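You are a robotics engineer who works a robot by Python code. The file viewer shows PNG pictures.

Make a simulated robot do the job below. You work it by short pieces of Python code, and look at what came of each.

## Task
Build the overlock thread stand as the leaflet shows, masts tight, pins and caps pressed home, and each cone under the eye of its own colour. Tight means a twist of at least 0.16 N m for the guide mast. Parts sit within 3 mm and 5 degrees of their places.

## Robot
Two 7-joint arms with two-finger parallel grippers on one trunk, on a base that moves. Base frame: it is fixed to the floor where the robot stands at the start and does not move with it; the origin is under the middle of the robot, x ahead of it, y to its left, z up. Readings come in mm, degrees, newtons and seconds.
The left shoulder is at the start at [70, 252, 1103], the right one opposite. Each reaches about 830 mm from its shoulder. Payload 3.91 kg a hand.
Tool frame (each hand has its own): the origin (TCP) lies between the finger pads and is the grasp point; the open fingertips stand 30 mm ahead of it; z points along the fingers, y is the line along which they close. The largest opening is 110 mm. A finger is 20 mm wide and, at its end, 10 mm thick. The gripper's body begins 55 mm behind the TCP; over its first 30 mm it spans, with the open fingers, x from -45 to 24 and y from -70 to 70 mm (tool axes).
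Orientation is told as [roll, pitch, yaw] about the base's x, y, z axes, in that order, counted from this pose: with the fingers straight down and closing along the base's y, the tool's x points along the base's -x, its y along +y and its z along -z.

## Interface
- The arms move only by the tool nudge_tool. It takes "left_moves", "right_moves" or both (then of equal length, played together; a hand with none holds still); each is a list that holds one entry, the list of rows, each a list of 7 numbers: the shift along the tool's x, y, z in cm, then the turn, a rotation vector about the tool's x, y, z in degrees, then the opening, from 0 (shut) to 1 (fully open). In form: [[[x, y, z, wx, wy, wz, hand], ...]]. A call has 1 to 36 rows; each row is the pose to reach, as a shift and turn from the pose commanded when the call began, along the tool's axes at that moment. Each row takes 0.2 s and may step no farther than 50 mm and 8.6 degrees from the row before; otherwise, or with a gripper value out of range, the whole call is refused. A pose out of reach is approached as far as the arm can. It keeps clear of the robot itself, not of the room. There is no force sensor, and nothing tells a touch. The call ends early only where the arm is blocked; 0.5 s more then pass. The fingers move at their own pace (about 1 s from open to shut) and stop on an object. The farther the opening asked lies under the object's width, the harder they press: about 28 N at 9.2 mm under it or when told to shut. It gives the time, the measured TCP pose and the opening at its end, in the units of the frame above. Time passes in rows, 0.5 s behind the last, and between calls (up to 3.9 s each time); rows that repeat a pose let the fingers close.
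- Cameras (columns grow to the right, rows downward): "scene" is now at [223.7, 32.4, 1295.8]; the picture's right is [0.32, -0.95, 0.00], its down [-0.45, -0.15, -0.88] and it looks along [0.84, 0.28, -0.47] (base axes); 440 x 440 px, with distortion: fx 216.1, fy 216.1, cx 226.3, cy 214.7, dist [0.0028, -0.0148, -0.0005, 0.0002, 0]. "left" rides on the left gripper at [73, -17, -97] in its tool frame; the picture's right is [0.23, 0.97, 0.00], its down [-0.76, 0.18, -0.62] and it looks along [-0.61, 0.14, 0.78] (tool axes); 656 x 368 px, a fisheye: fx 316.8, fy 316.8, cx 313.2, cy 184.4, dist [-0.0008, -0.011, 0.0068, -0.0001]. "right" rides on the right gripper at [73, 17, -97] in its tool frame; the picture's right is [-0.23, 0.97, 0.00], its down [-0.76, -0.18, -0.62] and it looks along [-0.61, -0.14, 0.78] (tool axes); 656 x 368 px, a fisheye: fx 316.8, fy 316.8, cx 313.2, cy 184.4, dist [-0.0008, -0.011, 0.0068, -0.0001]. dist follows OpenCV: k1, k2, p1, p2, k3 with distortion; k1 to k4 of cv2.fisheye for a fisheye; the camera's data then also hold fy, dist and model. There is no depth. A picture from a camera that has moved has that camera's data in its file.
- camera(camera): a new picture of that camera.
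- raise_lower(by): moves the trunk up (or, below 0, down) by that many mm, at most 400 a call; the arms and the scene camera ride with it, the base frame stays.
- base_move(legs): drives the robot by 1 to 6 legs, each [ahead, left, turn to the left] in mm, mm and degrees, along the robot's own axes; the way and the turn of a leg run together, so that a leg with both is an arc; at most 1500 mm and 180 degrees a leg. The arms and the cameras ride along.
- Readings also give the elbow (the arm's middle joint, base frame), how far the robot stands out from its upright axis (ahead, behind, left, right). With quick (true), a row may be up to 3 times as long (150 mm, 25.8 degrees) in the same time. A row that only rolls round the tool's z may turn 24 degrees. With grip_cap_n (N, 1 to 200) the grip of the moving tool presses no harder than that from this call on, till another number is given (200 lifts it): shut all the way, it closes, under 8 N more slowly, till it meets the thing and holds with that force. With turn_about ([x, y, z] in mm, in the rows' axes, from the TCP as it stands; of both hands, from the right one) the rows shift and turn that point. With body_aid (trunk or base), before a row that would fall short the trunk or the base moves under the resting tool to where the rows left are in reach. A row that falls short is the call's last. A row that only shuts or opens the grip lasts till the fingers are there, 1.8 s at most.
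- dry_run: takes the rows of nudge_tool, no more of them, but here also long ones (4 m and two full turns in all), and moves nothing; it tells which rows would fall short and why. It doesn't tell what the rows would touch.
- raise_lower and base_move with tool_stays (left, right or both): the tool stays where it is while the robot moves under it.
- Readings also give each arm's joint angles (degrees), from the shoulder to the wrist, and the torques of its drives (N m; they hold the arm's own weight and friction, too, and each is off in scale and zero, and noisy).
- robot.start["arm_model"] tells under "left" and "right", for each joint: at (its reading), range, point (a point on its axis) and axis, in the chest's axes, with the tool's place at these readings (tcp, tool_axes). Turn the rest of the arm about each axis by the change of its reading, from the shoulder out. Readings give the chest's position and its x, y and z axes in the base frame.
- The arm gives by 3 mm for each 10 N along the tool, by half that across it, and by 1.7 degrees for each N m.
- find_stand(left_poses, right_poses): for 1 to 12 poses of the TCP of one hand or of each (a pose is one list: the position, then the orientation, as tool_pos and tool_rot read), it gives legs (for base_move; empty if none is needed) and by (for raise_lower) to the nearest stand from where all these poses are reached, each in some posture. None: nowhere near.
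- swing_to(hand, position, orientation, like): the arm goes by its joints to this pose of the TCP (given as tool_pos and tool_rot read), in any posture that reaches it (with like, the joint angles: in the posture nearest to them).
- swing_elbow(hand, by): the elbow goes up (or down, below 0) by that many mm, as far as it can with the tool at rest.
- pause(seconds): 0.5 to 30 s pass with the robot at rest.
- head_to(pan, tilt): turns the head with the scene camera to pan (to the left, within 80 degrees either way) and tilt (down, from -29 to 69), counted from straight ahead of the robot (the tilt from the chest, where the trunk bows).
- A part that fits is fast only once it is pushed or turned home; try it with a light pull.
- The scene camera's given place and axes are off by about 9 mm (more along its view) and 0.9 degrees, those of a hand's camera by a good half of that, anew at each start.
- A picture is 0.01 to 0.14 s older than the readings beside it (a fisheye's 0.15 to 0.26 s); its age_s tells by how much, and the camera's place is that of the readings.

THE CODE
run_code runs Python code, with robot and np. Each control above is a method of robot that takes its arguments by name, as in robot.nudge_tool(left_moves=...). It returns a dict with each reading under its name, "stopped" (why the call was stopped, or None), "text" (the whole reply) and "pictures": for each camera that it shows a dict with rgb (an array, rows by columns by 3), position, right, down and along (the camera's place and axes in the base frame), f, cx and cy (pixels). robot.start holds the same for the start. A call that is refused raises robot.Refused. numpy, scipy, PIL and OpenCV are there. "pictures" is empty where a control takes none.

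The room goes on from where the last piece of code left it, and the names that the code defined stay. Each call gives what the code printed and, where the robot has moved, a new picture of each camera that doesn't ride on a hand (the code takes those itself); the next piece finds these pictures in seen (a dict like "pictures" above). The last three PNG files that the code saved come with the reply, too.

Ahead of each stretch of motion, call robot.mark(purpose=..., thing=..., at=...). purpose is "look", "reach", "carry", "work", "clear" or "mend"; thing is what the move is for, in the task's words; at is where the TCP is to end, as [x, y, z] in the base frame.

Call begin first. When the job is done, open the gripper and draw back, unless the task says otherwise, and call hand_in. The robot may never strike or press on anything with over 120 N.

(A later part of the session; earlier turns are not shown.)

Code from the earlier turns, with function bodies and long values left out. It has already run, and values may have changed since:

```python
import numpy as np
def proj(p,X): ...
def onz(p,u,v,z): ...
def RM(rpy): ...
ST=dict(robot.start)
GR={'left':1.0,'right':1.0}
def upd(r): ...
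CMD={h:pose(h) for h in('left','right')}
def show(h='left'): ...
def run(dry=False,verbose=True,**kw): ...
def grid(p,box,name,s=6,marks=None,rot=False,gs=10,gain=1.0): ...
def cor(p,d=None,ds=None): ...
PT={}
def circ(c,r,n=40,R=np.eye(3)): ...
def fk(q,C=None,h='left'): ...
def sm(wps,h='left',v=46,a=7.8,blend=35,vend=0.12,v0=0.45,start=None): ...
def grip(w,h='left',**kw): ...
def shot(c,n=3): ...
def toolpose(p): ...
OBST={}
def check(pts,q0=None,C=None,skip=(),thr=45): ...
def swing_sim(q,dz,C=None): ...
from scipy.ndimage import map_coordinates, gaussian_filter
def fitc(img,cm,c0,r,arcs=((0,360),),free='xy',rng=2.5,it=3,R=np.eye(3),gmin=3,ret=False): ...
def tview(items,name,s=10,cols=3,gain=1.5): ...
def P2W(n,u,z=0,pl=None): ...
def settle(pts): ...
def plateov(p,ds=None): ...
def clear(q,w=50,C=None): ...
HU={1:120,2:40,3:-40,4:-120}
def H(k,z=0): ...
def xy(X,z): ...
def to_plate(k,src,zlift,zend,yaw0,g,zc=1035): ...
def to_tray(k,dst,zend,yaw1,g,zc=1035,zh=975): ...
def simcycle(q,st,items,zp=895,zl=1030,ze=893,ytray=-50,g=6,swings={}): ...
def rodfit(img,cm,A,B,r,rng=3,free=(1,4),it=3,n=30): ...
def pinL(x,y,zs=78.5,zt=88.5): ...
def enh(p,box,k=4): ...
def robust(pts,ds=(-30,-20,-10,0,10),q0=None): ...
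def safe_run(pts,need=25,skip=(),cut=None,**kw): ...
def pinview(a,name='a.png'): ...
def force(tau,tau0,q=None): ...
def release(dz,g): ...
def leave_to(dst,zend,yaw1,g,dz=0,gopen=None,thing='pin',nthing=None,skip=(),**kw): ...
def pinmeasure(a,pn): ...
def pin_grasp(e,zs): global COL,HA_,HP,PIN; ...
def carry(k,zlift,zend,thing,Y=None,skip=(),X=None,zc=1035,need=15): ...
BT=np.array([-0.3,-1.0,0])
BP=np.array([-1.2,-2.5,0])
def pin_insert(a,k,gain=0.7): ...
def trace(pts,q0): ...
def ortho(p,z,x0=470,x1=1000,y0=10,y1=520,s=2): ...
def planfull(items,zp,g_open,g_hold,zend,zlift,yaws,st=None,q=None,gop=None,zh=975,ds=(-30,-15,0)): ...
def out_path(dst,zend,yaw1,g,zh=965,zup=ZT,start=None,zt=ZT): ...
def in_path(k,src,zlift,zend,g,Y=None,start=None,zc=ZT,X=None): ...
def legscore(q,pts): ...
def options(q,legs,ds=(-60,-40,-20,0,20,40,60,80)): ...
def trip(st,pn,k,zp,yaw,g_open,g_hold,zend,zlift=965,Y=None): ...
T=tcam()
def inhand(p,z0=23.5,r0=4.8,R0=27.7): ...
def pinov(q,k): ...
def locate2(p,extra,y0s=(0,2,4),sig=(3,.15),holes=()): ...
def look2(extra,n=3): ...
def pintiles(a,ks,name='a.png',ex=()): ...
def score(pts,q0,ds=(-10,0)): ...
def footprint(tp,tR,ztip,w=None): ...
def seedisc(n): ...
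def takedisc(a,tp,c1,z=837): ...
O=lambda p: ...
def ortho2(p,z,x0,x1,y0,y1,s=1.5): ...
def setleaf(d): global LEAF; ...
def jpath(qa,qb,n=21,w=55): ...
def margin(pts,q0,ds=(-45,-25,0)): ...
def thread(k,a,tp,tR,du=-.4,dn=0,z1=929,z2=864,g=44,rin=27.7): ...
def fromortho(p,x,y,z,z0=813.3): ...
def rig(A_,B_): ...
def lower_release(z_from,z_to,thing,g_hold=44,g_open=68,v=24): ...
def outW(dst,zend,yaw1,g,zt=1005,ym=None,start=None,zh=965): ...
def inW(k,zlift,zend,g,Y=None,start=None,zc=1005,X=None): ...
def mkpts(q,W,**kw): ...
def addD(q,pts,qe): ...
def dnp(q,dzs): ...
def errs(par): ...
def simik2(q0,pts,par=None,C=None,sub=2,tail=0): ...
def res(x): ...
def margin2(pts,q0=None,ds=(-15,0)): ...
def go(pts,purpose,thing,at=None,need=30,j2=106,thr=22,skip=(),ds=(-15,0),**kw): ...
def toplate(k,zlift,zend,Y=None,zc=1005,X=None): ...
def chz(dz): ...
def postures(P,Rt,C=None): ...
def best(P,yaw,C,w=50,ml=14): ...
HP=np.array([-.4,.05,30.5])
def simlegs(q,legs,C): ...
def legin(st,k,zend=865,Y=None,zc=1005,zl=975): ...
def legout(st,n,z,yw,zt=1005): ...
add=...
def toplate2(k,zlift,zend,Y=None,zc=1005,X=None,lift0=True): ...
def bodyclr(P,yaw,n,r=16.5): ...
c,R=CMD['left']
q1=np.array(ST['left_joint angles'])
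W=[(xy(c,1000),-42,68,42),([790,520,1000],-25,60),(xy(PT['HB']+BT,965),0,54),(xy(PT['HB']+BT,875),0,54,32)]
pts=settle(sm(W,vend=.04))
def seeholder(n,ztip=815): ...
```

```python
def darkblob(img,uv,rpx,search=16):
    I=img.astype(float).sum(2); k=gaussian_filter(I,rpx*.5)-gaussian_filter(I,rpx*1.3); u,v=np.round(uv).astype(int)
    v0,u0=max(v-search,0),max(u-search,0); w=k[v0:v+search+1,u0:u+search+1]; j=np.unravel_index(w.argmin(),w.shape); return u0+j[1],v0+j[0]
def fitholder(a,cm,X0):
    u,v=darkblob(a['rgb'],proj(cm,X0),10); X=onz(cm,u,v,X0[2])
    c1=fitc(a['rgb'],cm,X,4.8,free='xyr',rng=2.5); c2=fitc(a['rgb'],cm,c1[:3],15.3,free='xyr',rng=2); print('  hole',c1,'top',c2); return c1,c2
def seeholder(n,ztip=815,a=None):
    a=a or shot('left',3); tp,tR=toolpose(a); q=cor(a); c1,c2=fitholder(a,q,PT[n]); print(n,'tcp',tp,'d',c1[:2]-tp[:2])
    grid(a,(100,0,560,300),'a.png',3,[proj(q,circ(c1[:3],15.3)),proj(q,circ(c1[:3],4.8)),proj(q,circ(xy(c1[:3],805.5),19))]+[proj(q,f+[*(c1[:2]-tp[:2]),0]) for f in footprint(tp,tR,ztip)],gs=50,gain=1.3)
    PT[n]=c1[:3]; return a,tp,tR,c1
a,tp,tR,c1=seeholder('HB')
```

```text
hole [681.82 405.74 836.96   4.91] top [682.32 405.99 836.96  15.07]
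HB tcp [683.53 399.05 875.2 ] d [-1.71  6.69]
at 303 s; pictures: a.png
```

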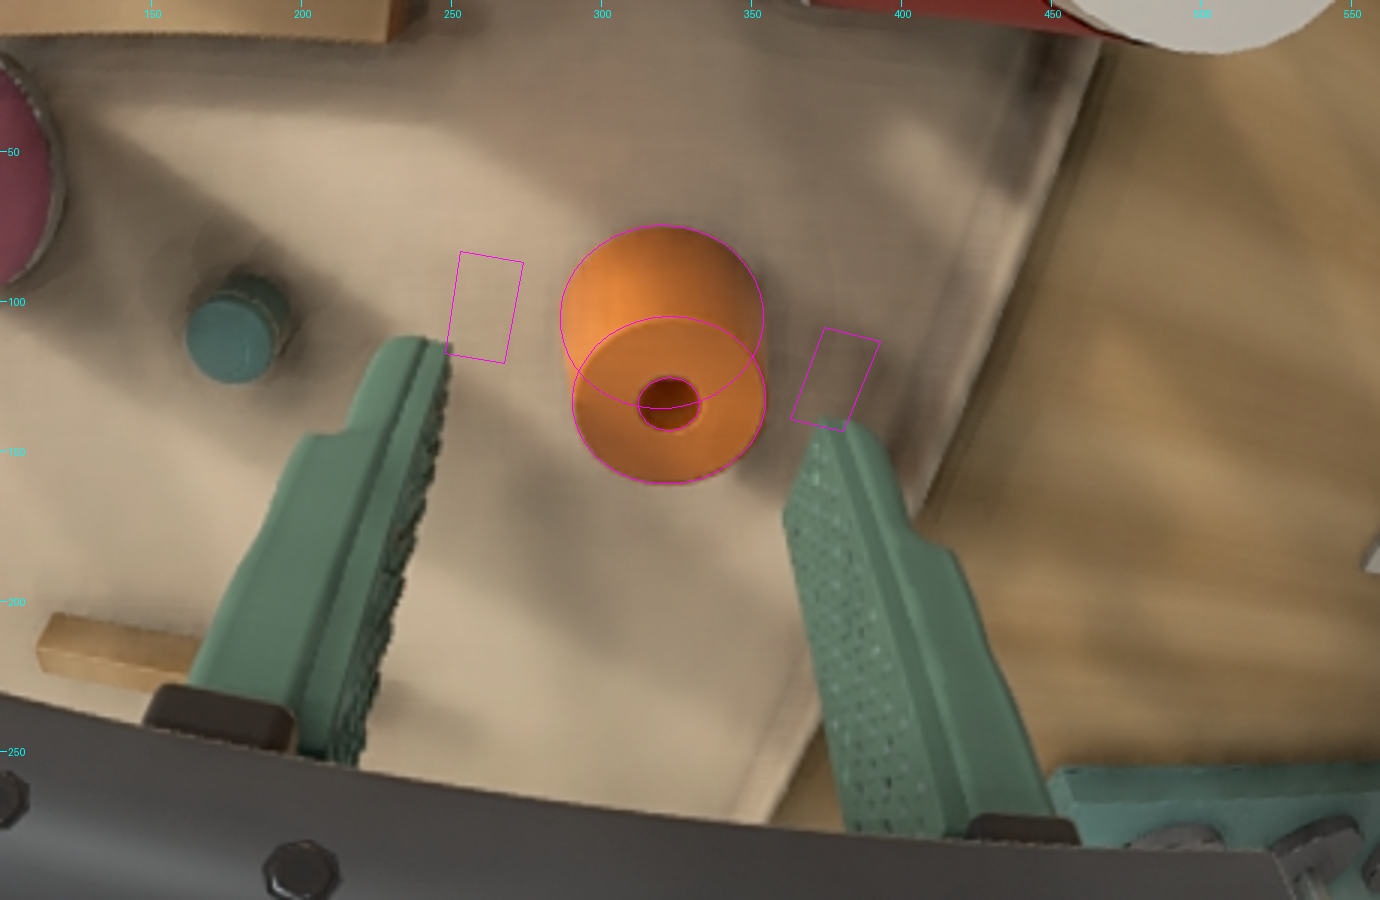

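```python
def fitheld(a,z0,show_=True):
    c1,c2=fitholder(a,T,np.array([0,0,z0])); 
    if show_: tview([(a,(230,60,390,240),[circ(c1[:3],15.2),circ(c1[:3],4.85),circ(c1[:3]+[0,0,31.5],19)])],'a.png',4,1,1.3)
    return c1,c2
def takeholder(a,tp,c1,z=845,w=54):
    c,R=CMD['left']; tgt=c+np.array([c1[0]-tp[0],c1[1]-tp[1],z-tp[2]])
    robot.mark(purpose='reach',thing='orange holder',at=list(map(float,tgt)))
    r=run(left=[(c+(tgt-c)*[.9,.9,.25],R,w/110),(c+(tgt-c)*[1,1,.85],R,w/110),(tgt,R,w/110)],verbose=False)
    if ST['left_tool_pos'][2]>tgt[2]+3.5: show('left'); print('NOT DOWN'); return None
    grip(22); a=shot('left',3); z0=toolpose(a)[0][2]-837; print('  z0',z0); c1,c2=fitheld(a,z0)
    return a,c1,c2
a,h,h2=takeholder(a,tp,c1)
```

```text
left t 304.8 pos [681.5 405.  845.7] rot [ 0.2 -0.1  0.1] w 34.4 | meas-cmd [-0.27 -1.48  0.9 ] [ 0.2 -0.1  0.1] | stopped None
   q [-35.9, 141.7, -35.3, 126.5, 132.1, 12.5, 70.7] elbow [675.0, 351.5, 1343.2] tau [8.94, 6.69, -1.55, -0.74, -0.11, 0.16, 0.02]
  z0 8.88408764175665
  hole [-1.5  -0.2   8.88  4.95] top [-1.86 -0.02  8.88 15.25]
at 305 s; pictures: scene, a.png
```

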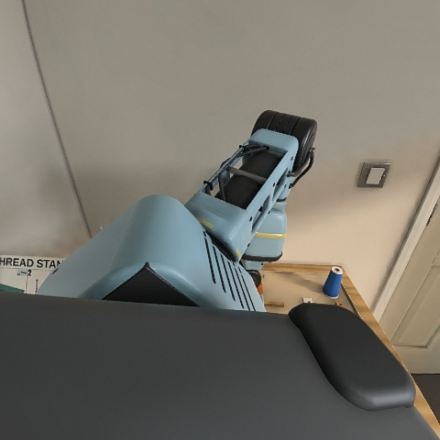

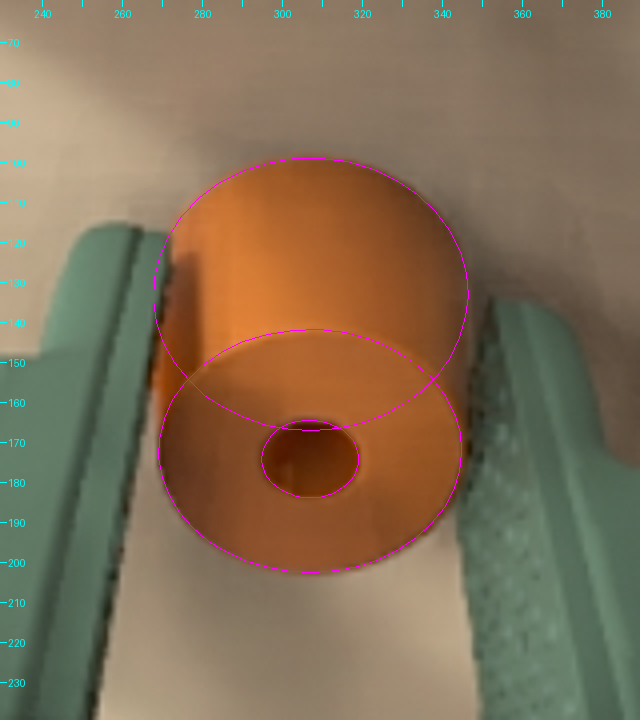

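```python
OBST.pop('HB',None)
def sethold(h,h2):
    global HP,HOLD,HZ
    HZ=h[2]; HP=np.array([(h[0]+h2[0])/2,(h[1]+h2[1])/2,HZ+31.5]); HOLD=[np.vstack([circ(HP-[0,0,31.5],16),circ(HP,19.8)])]
sethold(h,h2)
def hovX(k,Y): return H(k)+BP-RM([0,0,Y])@np.array([HP[0],HP[1],0])
c,R=CMD['left']; X=hovX(1,45); g=22
W=[(c+[0,0,25],0,g,22),(xy(c,965),0,g),([795,520,1005],15,g),(xy(X,1013),45,g),(xy(X,912+7+HP[2]),45,g,32)]
pts=settle(sm(W,vend=.05))
def atpin(k,extra,nb):
    a,tp,tR=look2(extra); q=cor(a); pintiles(a,nb)
    grid(a,(0,0,656,368),'b.png',2,plateov(a)[:4]+sum([pinov(q,k) for k in(1,2,3,4)],[])+[proj(T,circ(HP,19))],gs=50,gain=1.3); return a,tp,tR
if go(pts,'carry','orange holder',xy(H(1),864),j2=112):
    a,tp,tR=atpin(1,HOLD,[(1,7),(2,95),(1,95)]); fitheld(a,HZ,False)
```

```text
margins [(105, 137, 138), (107, 138, 139)]
rows 19 err 0.0 q [  72.  137. -126.   74.  146.  -50.   24.] elbow [ 578.  750. 1330.] {'leaf_arm': (112, 18), 'pin1': (19, 17)}
left t 308.8 pos [803.5 856.3 960.8] rot [ 0.2  0.  44.8] w 34.4 | meas-cmd [-1.7  -0.97  1.42] [ 0.14  0.14 -0.2 ] | stopped None
   q [71.8, 137.2, -125.1, 74.6, 145.0, -49.6, 24.0] elbow [577.2, 748.8, 1332.2] tau [-10.67, 9.64, 3.07, -5.64, -0.14, 0.21, 0.04]
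  locate2 111 n 52 [-0.59  3.69  0.51 -0.01 -0.    0.08]
  held pt (plate) [ -3.11 121.06 104.42] tcp-cmd [-1.92  3.18  2.09] rpy [0.16, 0.0, 44.84]
  hole [-1.75  0.02  8.88  4.85] top [-1.87  0.02  8.88 15.4 ]
at 309 s; pictures: scene, a.png, b.png
```

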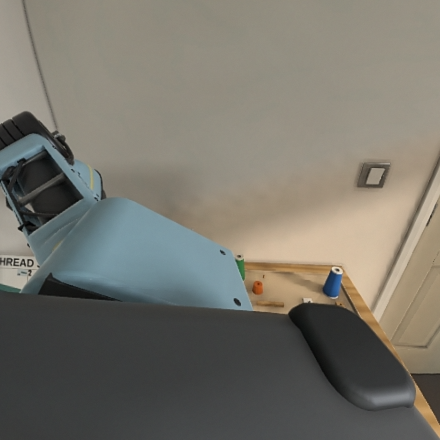

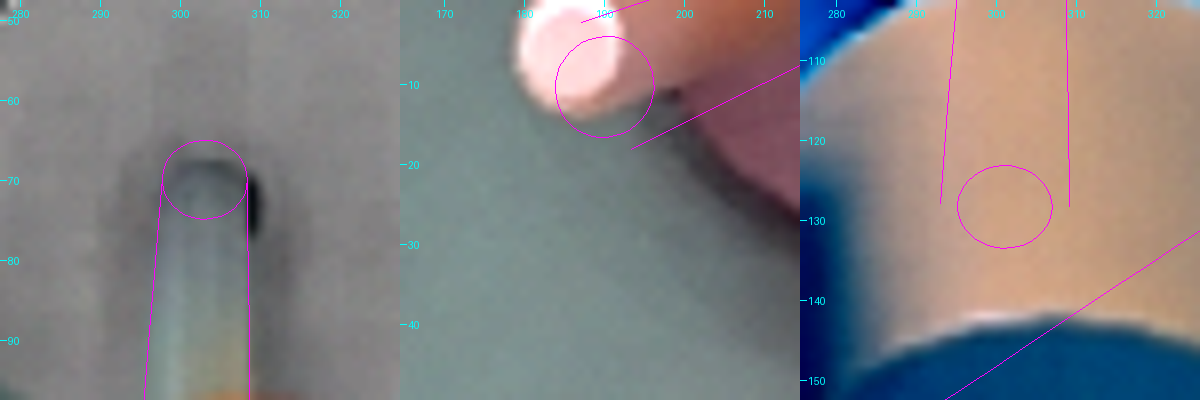

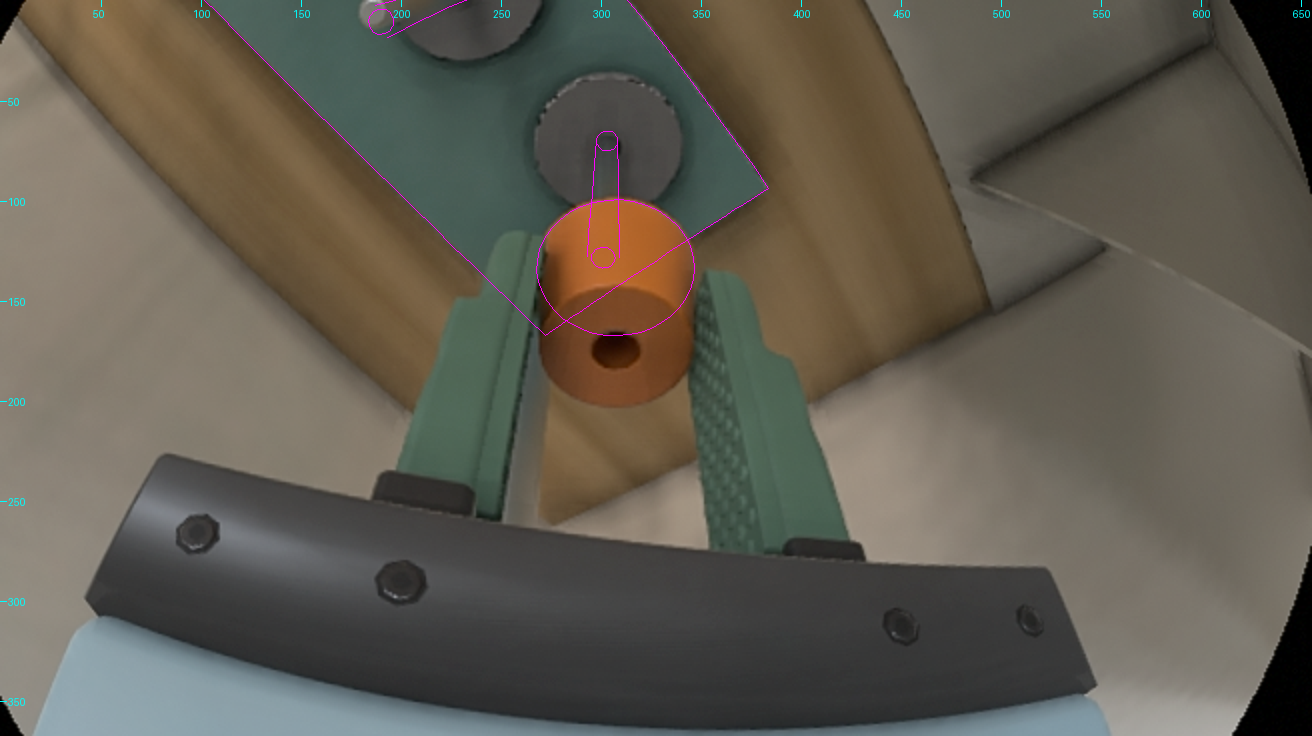

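```python
def enter(k,a,tp,tR,du=0,dn=0,depth=6,ztop=95.3):
    hp=tp+tR@HP; d=P2W(dn,HU[k]+du,ztop-depth)-hp; c,R=CMD['left']; tau0=np.array(ST['left_joint torques']); z0=ST['left_tool_pos'][2]; print('  corr',d)
    run(left=[(c+d*[f,f,t],R,GR['left']) for f,t in((.9,.08),(1,.3),(1,.9),(1,1))],verbose=False)
    b=shot('left',2); F=force(ST['left_joint torques'],tau0); e=ST['left_tool_pos'][2]-z0-d[2]; print('  F',F,'short by',round(e,1))
    return b,F,e
b,F,e=enter(1,a,tp,tR); fitheld(b,HZ)
```

```text
corr [  3.2   -0.76 -15.12]
  F [ 0.05 -0.52 -0.2 ] short by -1.1
  hole [-1.74  0.03  8.88  4.86] top [-1.88  0.04  8.88 15.41]
at 310 s; pictures: scene, a.png
```

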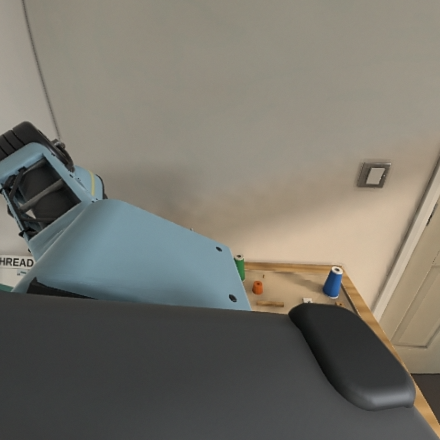

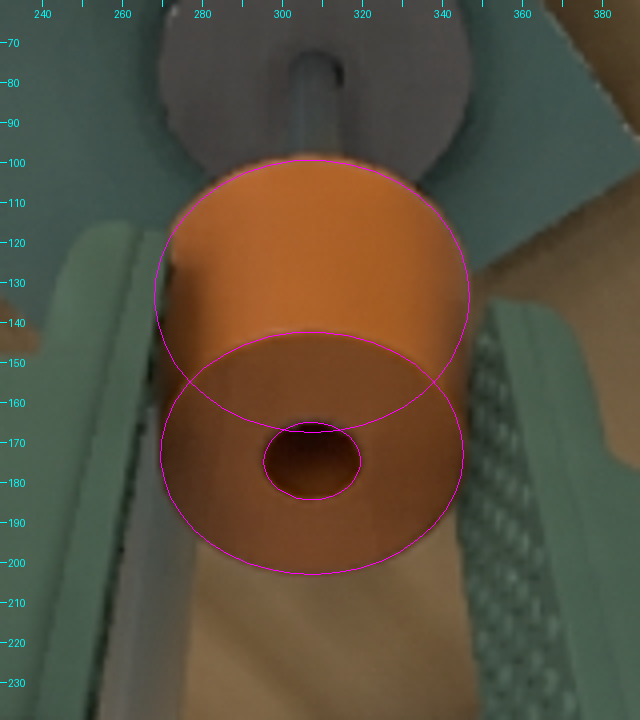

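```python
lower_release(88.8,8.3,'orange holder',g_hold=22,g_open=54,v=26)
def seeplaced(k,ds=(0,2.5,0)):
    b=shot('left',2); tp,tR=toolpose(b); c1=fitc(b['rgb'],T,[HP[0],HP[1],HZ],15.3,arcs=((-130,130),),free='xz',rng=2.5); print('  holder top now',c1,'was z',HZ,'-> top z',tp[2]-c1[2])
    grid(b,(200,30,430,270),'b.png',3,[proj(T,circ(c1[:3],15.3)),proj(T,circ(HP,19)),proj(T,circ(HP,27.7))],gain=1.4)
seeplaced(1)
PT['HC']=np.array([856.4,347.5,837]); 
for yw in(45,60,75):
    pts=settle(sm(outW(PT['HC'],875,yw,54,1005),vend=.04)); print(yw,margin2(pts,ds=(-8,0)),{n:bodyclr(PT['HC'],yw,n) for n in('cG',)})
```

```text
rows 5 err 0.0 q [  89.  130. -138.   66.  141.  -45.   25.] elbow [ 596.  760. 1256.] {'leaf_arm': (42, 4), 'pin1': (3, 4)}
left t 311.6 pos [808.6 855.9 863.9] rot [ 0.  -0.1 45.2] w 54.1 | meas-cmd [ 0.21 -0.62  0.13] [ 0.07 -0.07  0.2 ] | stopped None
   q [89.6, 131.6, -136.9, 67.0, 137.1, -45.3, 27.5] elbow [591.0, 764.9, 1255.6] tau [-10.83, 5.57, 3.17, -5.31, -0.06, 0.14, -0.02]
  holder top now [-1.59 -0.11  6.69 15.3 ] was z 8.88408764175665 -> top z 857.7603329939286
45 [(46, 107, 114), (50, 109, 117)] {'cG': 32}
60 [(46, 111, 120), (50, 112, 123)] {'cG': 33}
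75 [(46, 113, 126), (50, 114, 128)] {'cG': 27}
at 312 s; pictures: scene, b.png
```

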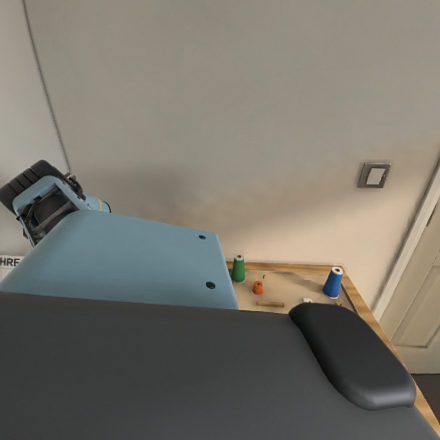

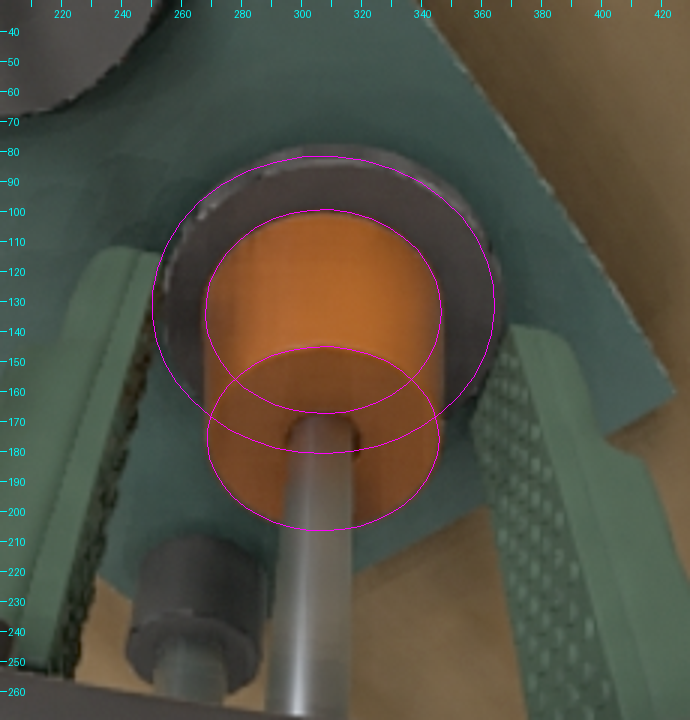

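```python
OBST['hold1']=(H(1)[0],H(1)[1],858,19)
pts=settle(sm(outW(PT['HC'],875,70,54,1005),vend=.04))
if go(pts,'reach','orange holder',xy(PT['HC'],845),j2=106,skip=('HC','hold1'),ds=(-8,0)):
    a,tp,tR,c1=seeholder('HC')
    c,R=CMD['left']; tgt=c+np.array([c1[0]-tp[0],c1[1]-tp[1],845-tp[2]])
    B=[(tgt,R,.4)]+sm(inW(2,975,960,54,start=(tgt,R)),start=(tgt,R),vend=.04); print(margin2(B,ds=(-30,-15,0,20)))
```

```text
margins [(46, 113, 124), (50, 114, 126)]
rows 21 err 0.0 q [-24. 121. -25.  88. 144. -31. 114.] elbow [ 716.  458. 1316.] {'leaf_arm': (51, 0), 'mastL': (19, 1), 'pin1': (18, 0)}
left t 316.0 pos [855.  347.1 874.4] rot [ 0.2 -0.1 70.1] w 54.1 | meas-cmd [-1.1  0.6 -0.6] [0.16 0.15 0.1 ] | stopped None
   q [-16.6, 114.2, -22.8, 88.5, 127.1, -36.8, 125.1] elbow [723.4, 496.8, 1300.4] tau [8.47, 13.49, 3.25, -4.21, -0.18, 0.26, -0.01]
  hole [856.65 351.35 837.     4.99] top [856.57 351.73 837.    15.19]
HC tcp [855.97 347.52 874.69] d [0.69 3.83]
[(113, 100, 128), (114, 106, 130), (116, 111, 132), (117, 120, 133)]
at 316 s; pictures: scene, a.png
```

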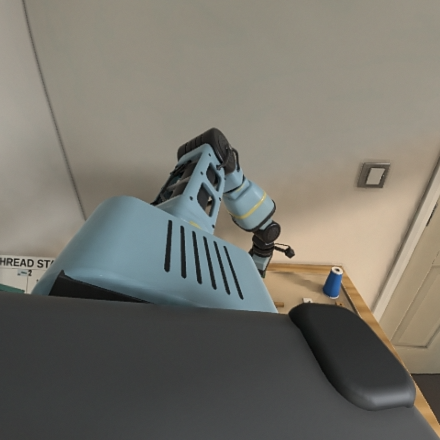

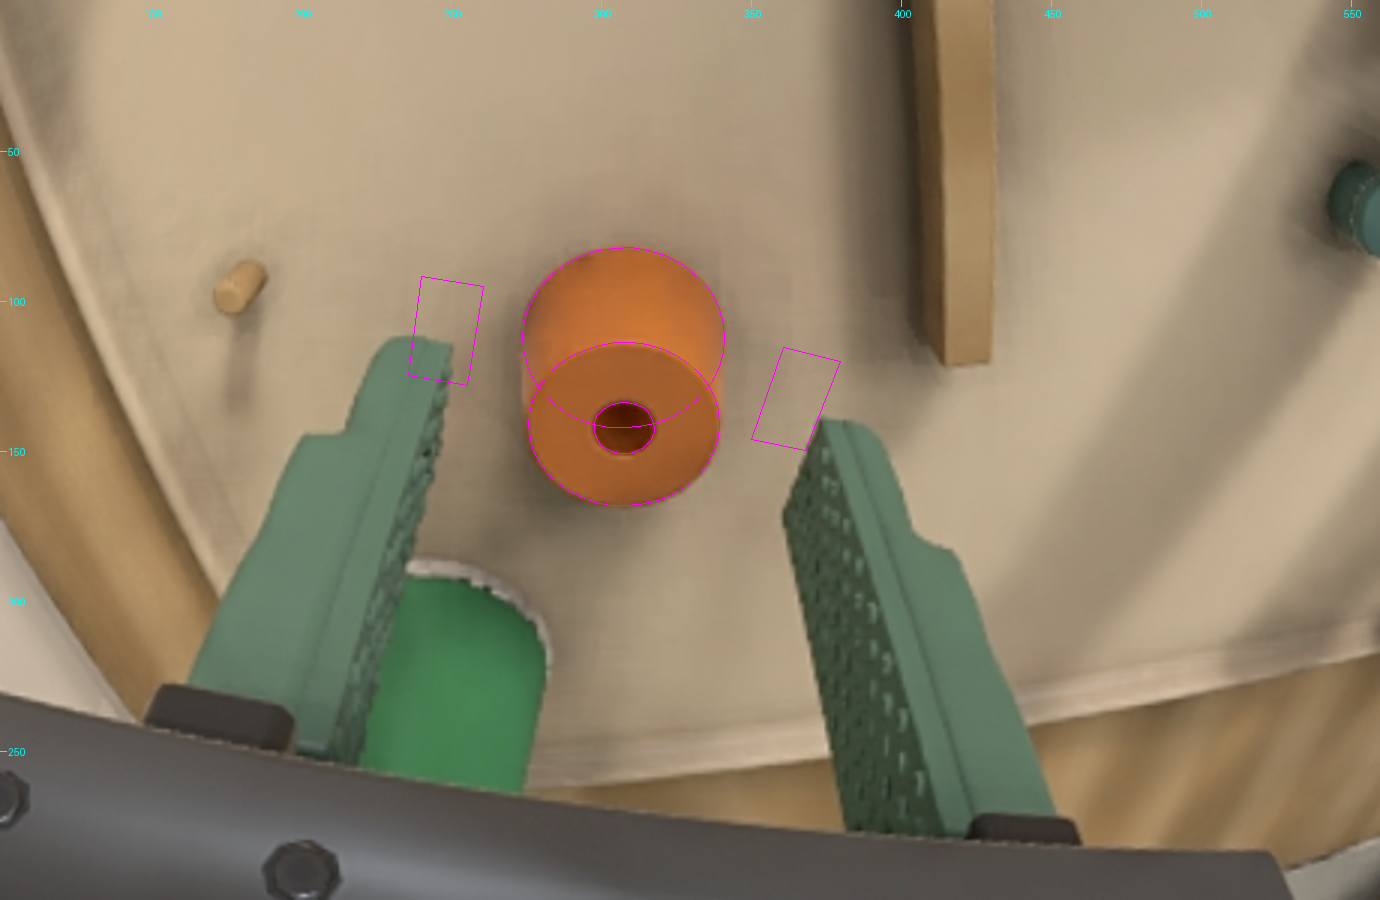

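```python
a,h,h2=takeholder(a,tp,c1); sethold(h,h2); OBST.pop('HC',None)
pts=toplate2(2,975,912+7+HP[2]); print(margin2(pts,ds=(-30,)))
if abs(HP[0])<4 and go(pts,'carry','orange holder',xy(H(2),866),j2=104):
    a,tp,tR=atpin(2,HOLD,[(2,7),(3,95),(2,55)]); fitheld(a,HZ,False)
```

```text
left t 317.5 pos [857.3 349.6 845.9] rot [ 0.2 -0.1 70. ] w 34.0 | meas-cmd [ 0.51 -0.73  0.59] [0.16 0.15 0.  ] | stopped None
   q [-24.3, 111.2, -16.4, 85.9, 124.7, -35.5, 125.8] elbow [728.6, 492.3, 1276.1] tau [8.08, 12.7, 3.4, -3.9, -0.07, 0.18, 0.01]
  z0 9.302442156168468
  hole [-1.34  0.22  9.3   5.03] top [-1.62  0.47  9.3  15.36]
[(113, 104, 129)]
  margins [(114, 107, 130), (116, 112, 132)]
rows 17 err 0.0 q [  71.  139. -114.   87.  130.  -48.   37.] elbow [ 571.  750. 1340.] {'leaf_arm': (114, 15), 'pin2': (19, 15)}
left t 321.0 pos [811.4 777.9 960.7] rot [-0.2 -0.4 38.1] w 33.8 | meas-cmd [-1.81  0.33  0.9 ] [ 0.09 -0.44  0.1 ] | stopped None
   q [71.7, 139.4, -114.3, 87.7, 129.4, -48.1, 37.2] elbow [568.1, 750.7, 1338.6] tau [-9.33, 9.52, 4.54, -5.07, -0.14, 0.23, 0.09]
  locate2 116 n 65 [0.   1.49 1.17 0.01 0.   0.01]
  held pt (plate) [ -2.09  40.53 104.65] tcp-cmd [-1.2   2.77  2.32] rpy [-0.16, -0.35, 38.03]
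  hole [-1.68  0.11  9.3   4.93] top [-1.8   0.04  9.3  15.53]
at 321 s; pictures: scene, a.png, b.png
```

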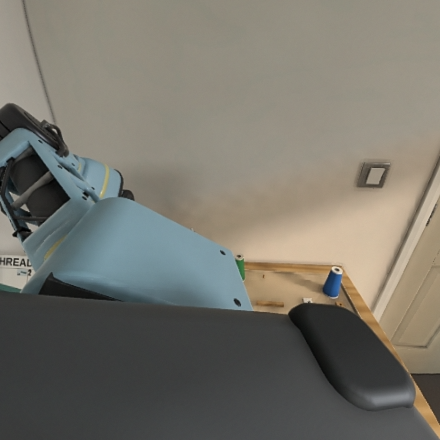

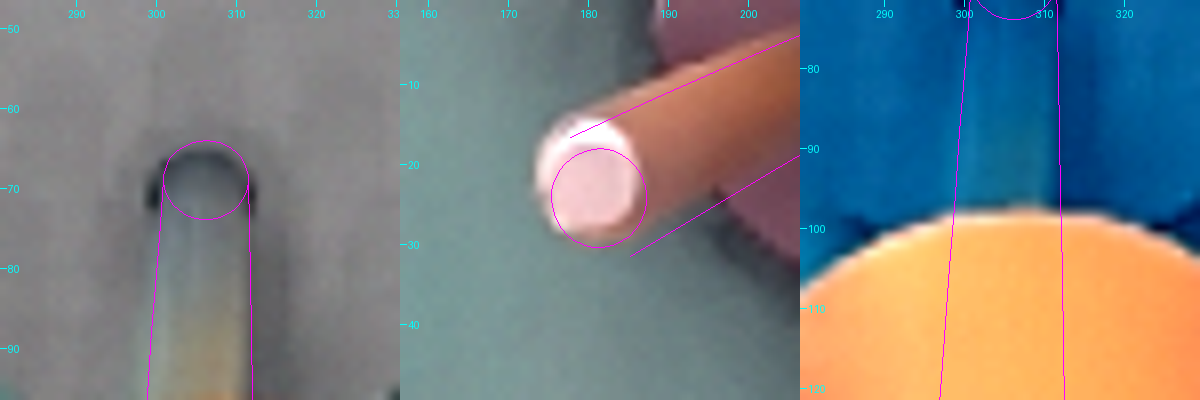

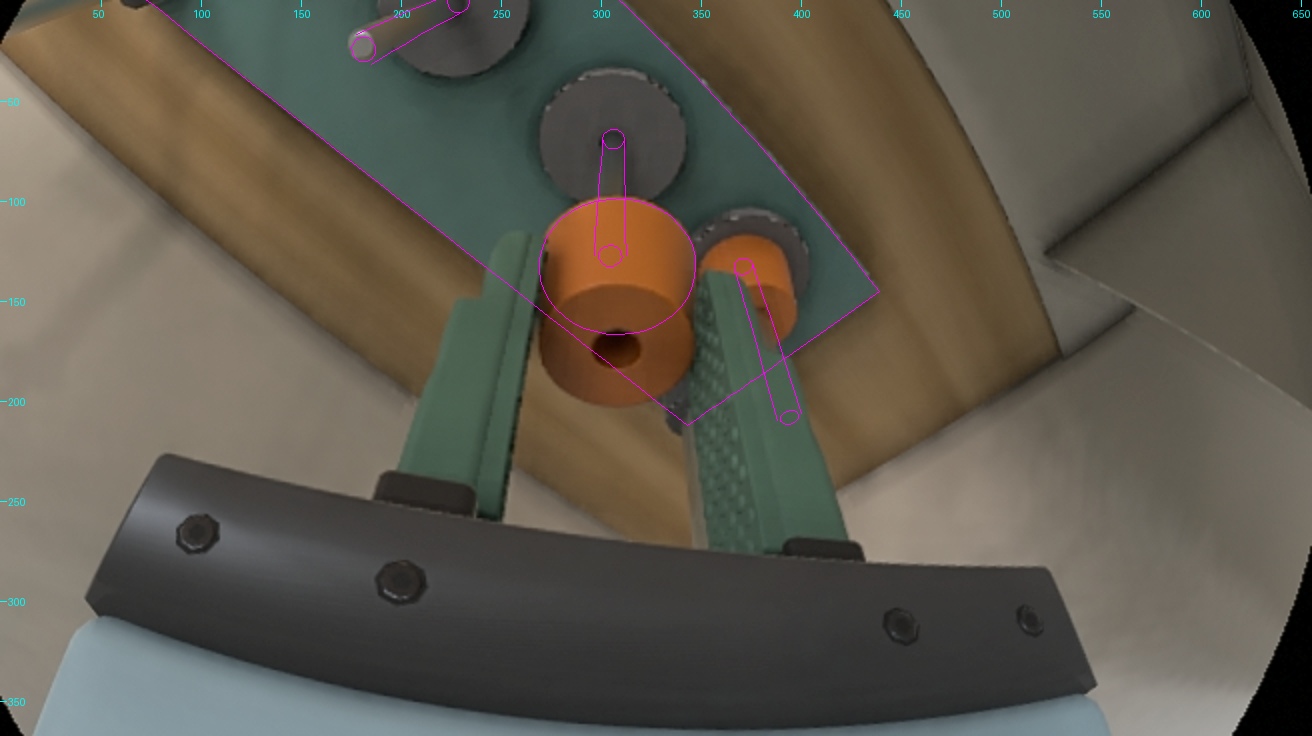

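```python
sethold(*fitheld(a,HZ,False))
b,F,e=enter(2,a,tp,tR,du=-1.2); h,h2=fitheld(b,HZ)
if abs(F[2])<4 and e<2 and abs(h[0]-HP[0])<.6:
    lower_release(89.3+min(e,0),9.8,'orange holder',g_hold=22,g_open=54,v=26); seeplaced(2)
    OBST['hold2']=(H(2)[0],H(2)[1],858,19)
    for yw in(20,0,-20,-90):
        pts=settle(sm(outW(PT['HD'],848,yw,54,1005,zh=950),vend=.04)); Q=simik2(ST['left_joint angles'],pts); print(yw,margin2(pts,ds=(-8,0)),Q[-1].round(),np.linalg.norm(fk(Q[-1])[0]-pts[-1][0]).round(1))
```

```text
hole [-1.68  0.11  9.3   4.93] top [-1.8   0.04  9.3  15.53]
  corr [  1.88  -1.47 -15.35]
  F [-0.15  0.7  -0.57] short by -0.1
  hole [-1.72  0.13  9.3   4.9 ] top [-1.8   0.07  9.3  15.55]
rows 5 err 0.0 q [  83.  130. -128.   81.  128.  -40.   37.] elbow [ 603.  750. 1278.] {'leaf_arm': (52, 4), 'pin2': (2, 0)}
left t 323.8 pos [815.2 773.9 866.3] rot [ 0.  -0.3 37.9] w 53.9 | meas-cmd [ 0.11 -2.2   1.2 ] [ 0.18 -0.24 -0.1 ] | stopped None
   q [82.3, 130.4, -128.0, 81.9, 127.3, -39.6, 38.3] elbow [599.9, 750.0, 1280.9] tau [-8.17, 7.88, 3.54, -4.41, -0.07, 0.07, -0.02]
  holder top now [-2.9   0.07 11.66 15.3 ] was z 9.302442156168468 -> top z 854.9148368035226
20 [(58, 120, 110), (63, 130, 110)] [-59. 147.  35.  86. 110. -44. 131.] 0.0
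0 [(58, 112, 108), (63, 124, 110)] [-59. 147.  35.  86. 110. -45. 111.] 0.0
-20 [(58, 103, 106), (63, 117, 108)] [-60. 146.  37.  86. 108. -46.  92.] 0.0
-90 [(58, 42, 61), (47, 41, 59)] [ 65.  41. -54.  86.  59. -92.  16.] 0.0
at 324 s; pictures: scene, a.png, b.png
```

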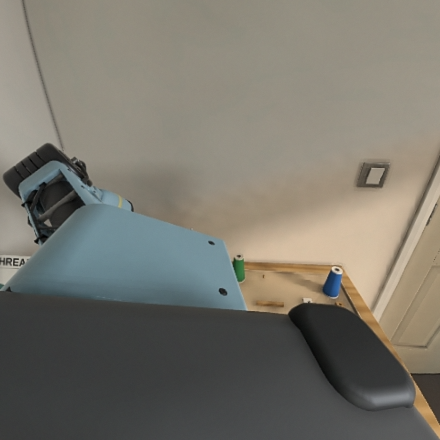

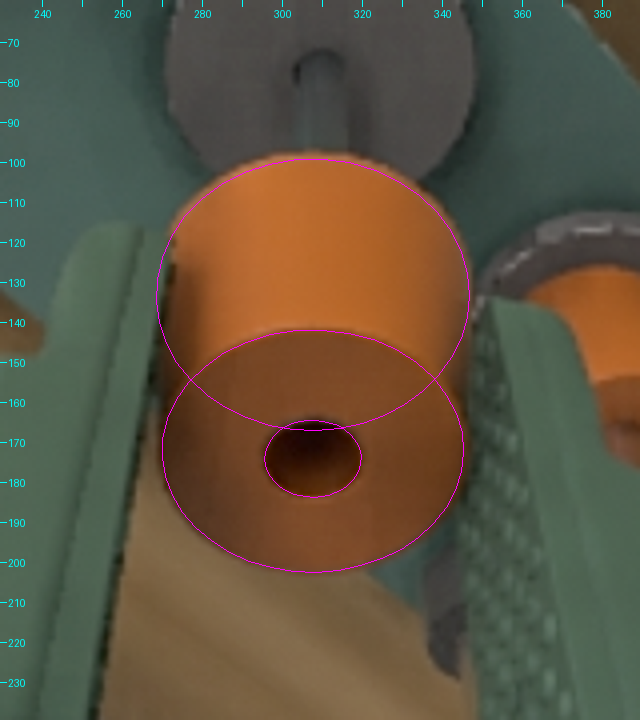

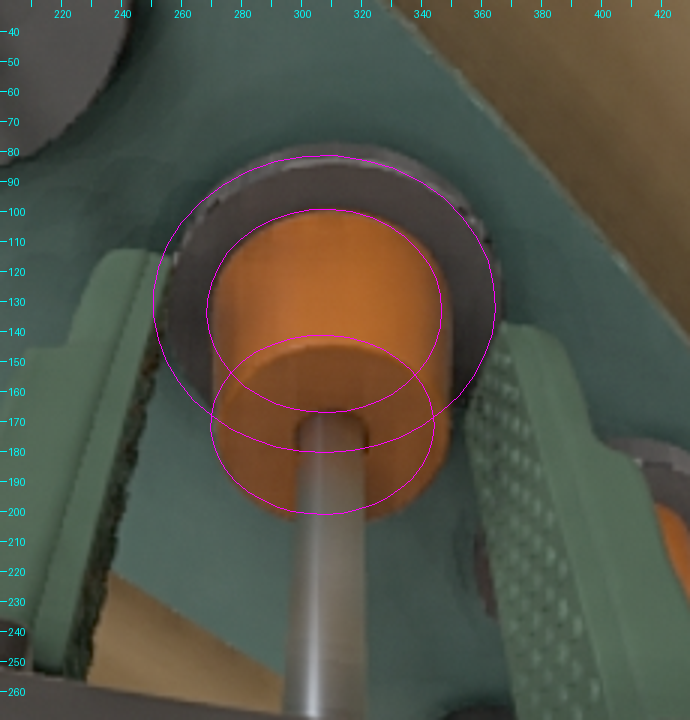

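```python
W=[(xy(CMD['left'][0],1010),38,54,42),([800,520,1005],30,54),([700,230,975],15,54),(xy(PT['HD']+BT,915),10,54),(xy(PT['HD']+BT,848),10,54,32)]
pts=settle(sm(W,vend=.04)); Q=simik2(ST['left_joint angles'],pts); print(Q[::2].round()); check(pts,thr=30); run(left=pts,dry=True);
```

```text
[[  80.  132. -125.   83.  128.  -42.   38.]
 [  70.  139. -113.   87.  131.  -49.   37.]
 [  60.  142. -103.   97.  132.  -49.   43.]
 [  50.  140.  -92.  108.  131.  -43.   55.]
 [  41.  137.  -78.  114.  128.  -40.   68.]
 [  30.  134.  -62.  119.  123.  -38.   82.]
 [  18.  130.  -42.  121.  117.  -39.   96.]
 [   1.  126.  -18.  117.  112.  -44.  107.]
 [ -20.  130.    5.  111.  113.  -45.  114.]
 [ -36.  139.   19.  102.  115.  -44.  118.]
 [ -50.  147.   30.   90.  117.  -45.  119.]
 [ -58.  147.   33.   86.  112.  -43.  120.]
 [ -59.  147.   35.   86.  110.  -44.  121.]]
rows 25 err 0.0 q [-59. 147.  34.  86. 111. -44. 121.] elbow [ 645.  268. 1251.] {'leaf_arm': (62, 0), 'cP': (22, 16), 'HD': (8, 22), 'pin2': (18, 0), 'hold2': (3, 0)}
every row is in reach
at 324 s; pictures: scene
```

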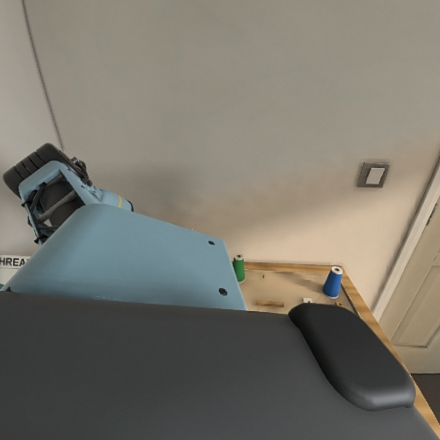

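```python
W=[(xy(CMD['left'][0],1010),38,54,42),([800,520,1005],30,54),([700,230,985],15,54),(xy(PT['HD']+BT,925),10,54),(xy(PT['HD']+BT,878),10,54,32)]
pts=settle(sm(W,vend=.04))
if go(pts,'reach','orange holder',xy(PT['HD'],848),j2=106,skip=('HD','hold2'),ds=(-8,0)):
    a,tp,tR,c1=seeholder('HD',818)
```

```text
margins [(58, 118, 111), (62, 127, 113)]
rows 25 err 0.0 q [-54. 147.  32.  88. 114. -45. 120.] elbow [ 645.  274. 1276.] {'leaf_arm': (62, 0), 'pin2': (18, 0)}
left t 328.9 pos [589.6  50.1 877.6] rot [ 0.2 -0.2 10.1] w 53.9 | meas-cmd [-2.82 -1.49 -0.4 ] [ 0.23 -0.16  0.1 ] | stopped None
   q [-57.9, 143.6, 39.3, 87.9, 107.2, -49.9, 122.7] elbow [654.7, 284.2, 1260.8] tau [17.61, 0.86, 5.38, -2.81, -0.18, 0.23, 0.03]
  hole [590.45  55.93 836.87   4.95] top [590.69  56.12 836.87  14.91]
HD tcp [589.89  50.8  877.94] d [0.56 5.13]
at 329 s; pictures: scene, a.png
```

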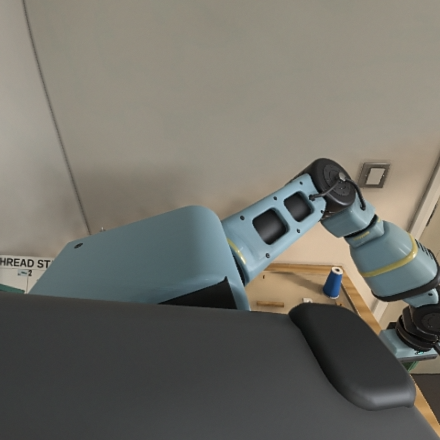

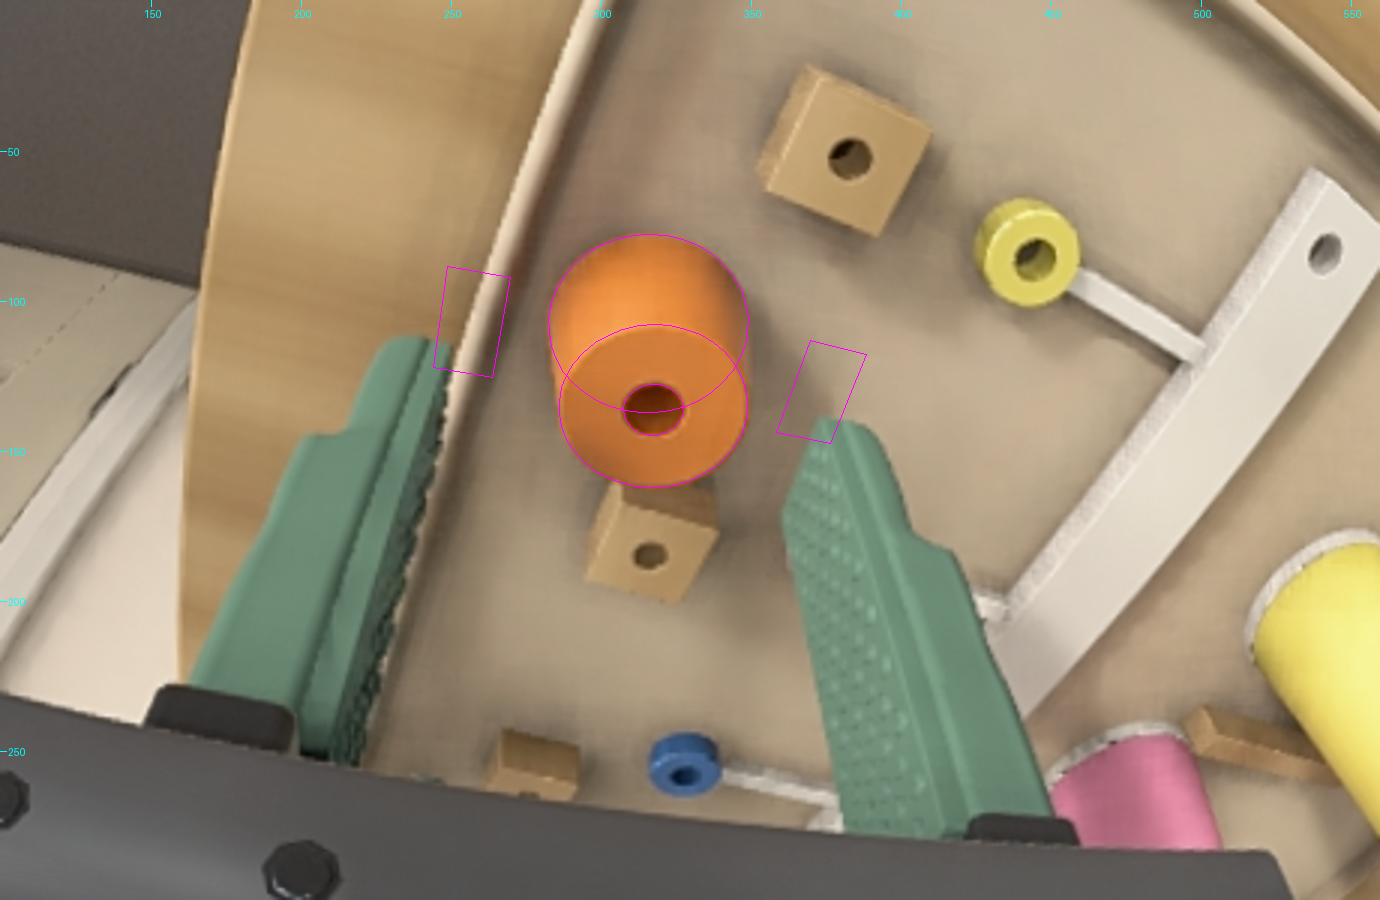

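```python
a,h,h2=takeholder(a,tp,c1,z=849); sethold(h,h2); OBST.pop('HD',None)
c,R=CMD['left']; X=hovX(3,38); g=22
for mid in([720,200,995],[760,200,995],[790,230,995]):
    P1=sm([(c+[0,0,25],10,g,22),(xy(c,915),10,g),(mid,18,g)],vend=.2); Q=simik2(ST['left_joint angles'],P1)
    P2=settle(sm([([812,520,1005],30,g),(xy(X,1013),38,g),(xy(X,919+HP[2]),38,g,32)],start=P1[-1][:2],vend=.05))
    print(mid,len(P1),Q[-1].round(),[(d,margin2(P2,swing_sim(Q[-1],d) if d else Q[-1],(-15,0))) for d in(0,50,90)])
check(P1,thr=30);
```

```text
left t 330.6 pos [589.9  56.6 850.3] rot [ 0.2 -0.2 10.1] w 33.3 | meas-cmd [-3.08 -0.12  1.24] [ 0.23 -0.16  0.1 ] | stopped None
   q [-61.0, 144.4, 38.6, 86.6, 105.9, -47.0, 123.3] elbow [655.5, 277.1, 1244.6] tau [17.41, 0.81, 5.56, -3.14, -0.07, 0.14, -0.02]
  z0 13.792463591650858
  hole [-0.72 -0.17 13.79  5.  ] top [-1.07 -0.16 13.79 15.24]
[720, 200, 995] 9 [-24. 108.  27. 106.  99. -71. 115.] [(0, [(-42, 33, 72), (-53, 33, 72)]), (50, [(124, 101, 123), (125, 108, 125)]), (90, [(128, 117, 127), (129, 122, 128)])]
[760, 200, 995] 9 [-26. 108.  28.  98. 101. -72. 108.] [(0, [(-40, 33, 72), (-52, 33, 71)]), (50, [(124, 101, 124), (126, 109, 126)]), (90, [(129, 118, 129), (131, 122, 130)])]
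[790, 230, 995] 10 [-21. 101.  26.  96.  97. -76. 102.] [(0, [(-35, 33, 72), (-52, 33, 71)]), (50, [(125, 103, 125), (126, 107, 125)]), (90, [(129, 114, 128), (130, 117, 130)])]
rows 10 err 0.0 q [-20. 101.  25.  96.  97. -76. 102.] elbow [ 730.  524. 1255.] {'leaf_arm': (136, 9)}
at 331 s; pictures: scene, a.png
```

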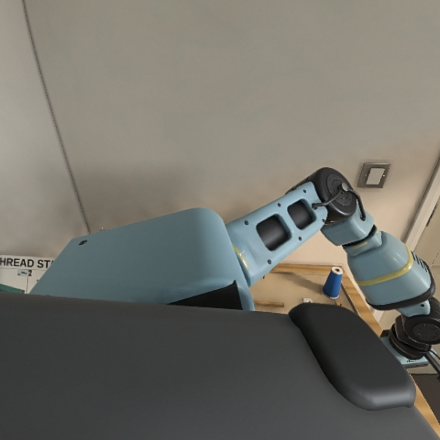

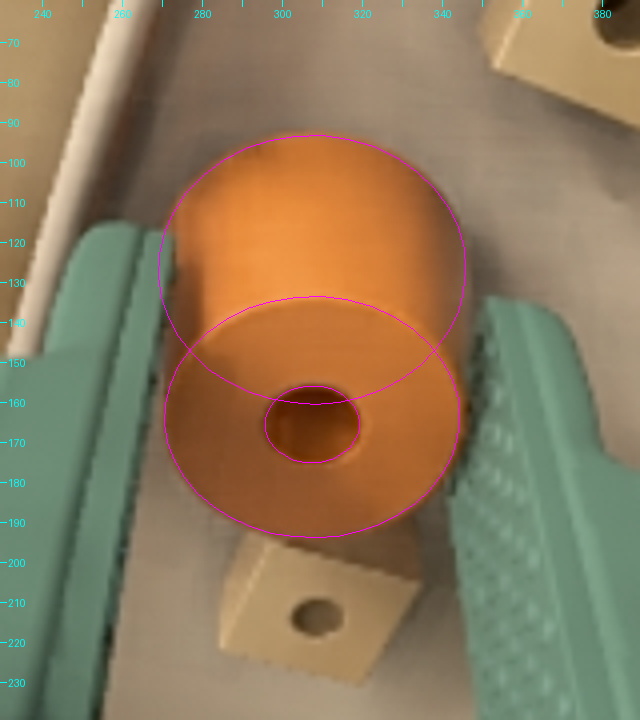

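```python
P1=sm([(c+[0,0,25],10,g,22),(xy(c,915),10,g),([735,195,995],18,g)],vend=.2)
P2=settle(sm([([812,520,1005],30,g),(xy(X,1013),38,g),(xy(X,919+HP[2]),38,g,32)],start=P1[-1][:2],vend=.05))
robot.mark(purpose='carry',thing='orange holder',at=list(map(float,xy(H(3),870))))
r=run(left=P1)
r=upd(robot.swing_elbow(hand='left',by=95)); show('left')
SHT2=shot('left',2)
if go(P2,'carry','orange holder',xy(H(3),870),j2=112):
    a,tp,tR=atpin(3,HOLD,[(3,7),(4,95),(3,55)]); fitheld(a,HZ,False)
```

```text
left t 332.8 pos [732.5 195.3 996.1] rot [ 0.1  0.  18. ] w 33.3 | meas-cmd [-2.5  0.3  1.1] [ 0.1   0.03 -0.  ] | stopped None
   q [-25.4, 109.0, 27.1, 102.5, 100.5, -70.6, 112.7] elbow [724.3, 487.8, 1284.8] tau [10.26, 10.25, 7.26, -2.55, -0.15, 0.2, 0.05]
left t 334.3 pos [732.7 195.  995.8] rot [ 0.1  0.  18. ] w 33.3 | meas-cmd [-2.3  0.   0.8] [ 0.1   0.03 -0.  ] | stopped None
   q [-15.1, 130.2, -1.1, 102.6, 122.9, -48.9, 102.8] elbow [685.0, 431.7, 1381.3] tau [12.05, 9.38, 4.9, -4.24, -0.15, 0.05, 0.05]
  margins [(129, 120, 128), (130, 124, 130)]
rows 16 err 0.0 q [  60.  136. -106.   97.  131.  -43.   48.] elbow [ 597.  715. 1367.] {'leaf_arm': (132, 15)}
left t 337.6 pos [819.4 698.7 963.7] rot [ 0.1  0.  38. ] w 33.3 | meas-cmd [-1.67 -0.   -0.59] [0.08 0.06 0.  ] | stopped None
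   q [60.8, 135.9, -105.7, 96.8, 130.2, -43.0, 48.5] elbow [597.3, 718.0, 1365.7] tau [-6.46, 12.38, 4.1, -4.52, -0.19, 0.21, 0.06]
  locate2 122 n 56 [ 0.    2.86  0.92 -0.01  0.    0.11]
  held pt (plate) [ -2.41 -39.16 103.3 ] tcp-cmd [-1.21  3.04  0.98] rpy [0.11, 0.02, 38.08]
  hole [-0.93  0.01 13.79  4.92] top [-1.09  0.09 13.79 15.48]
at 338 s; pictures: scene, a.png, b.png
```

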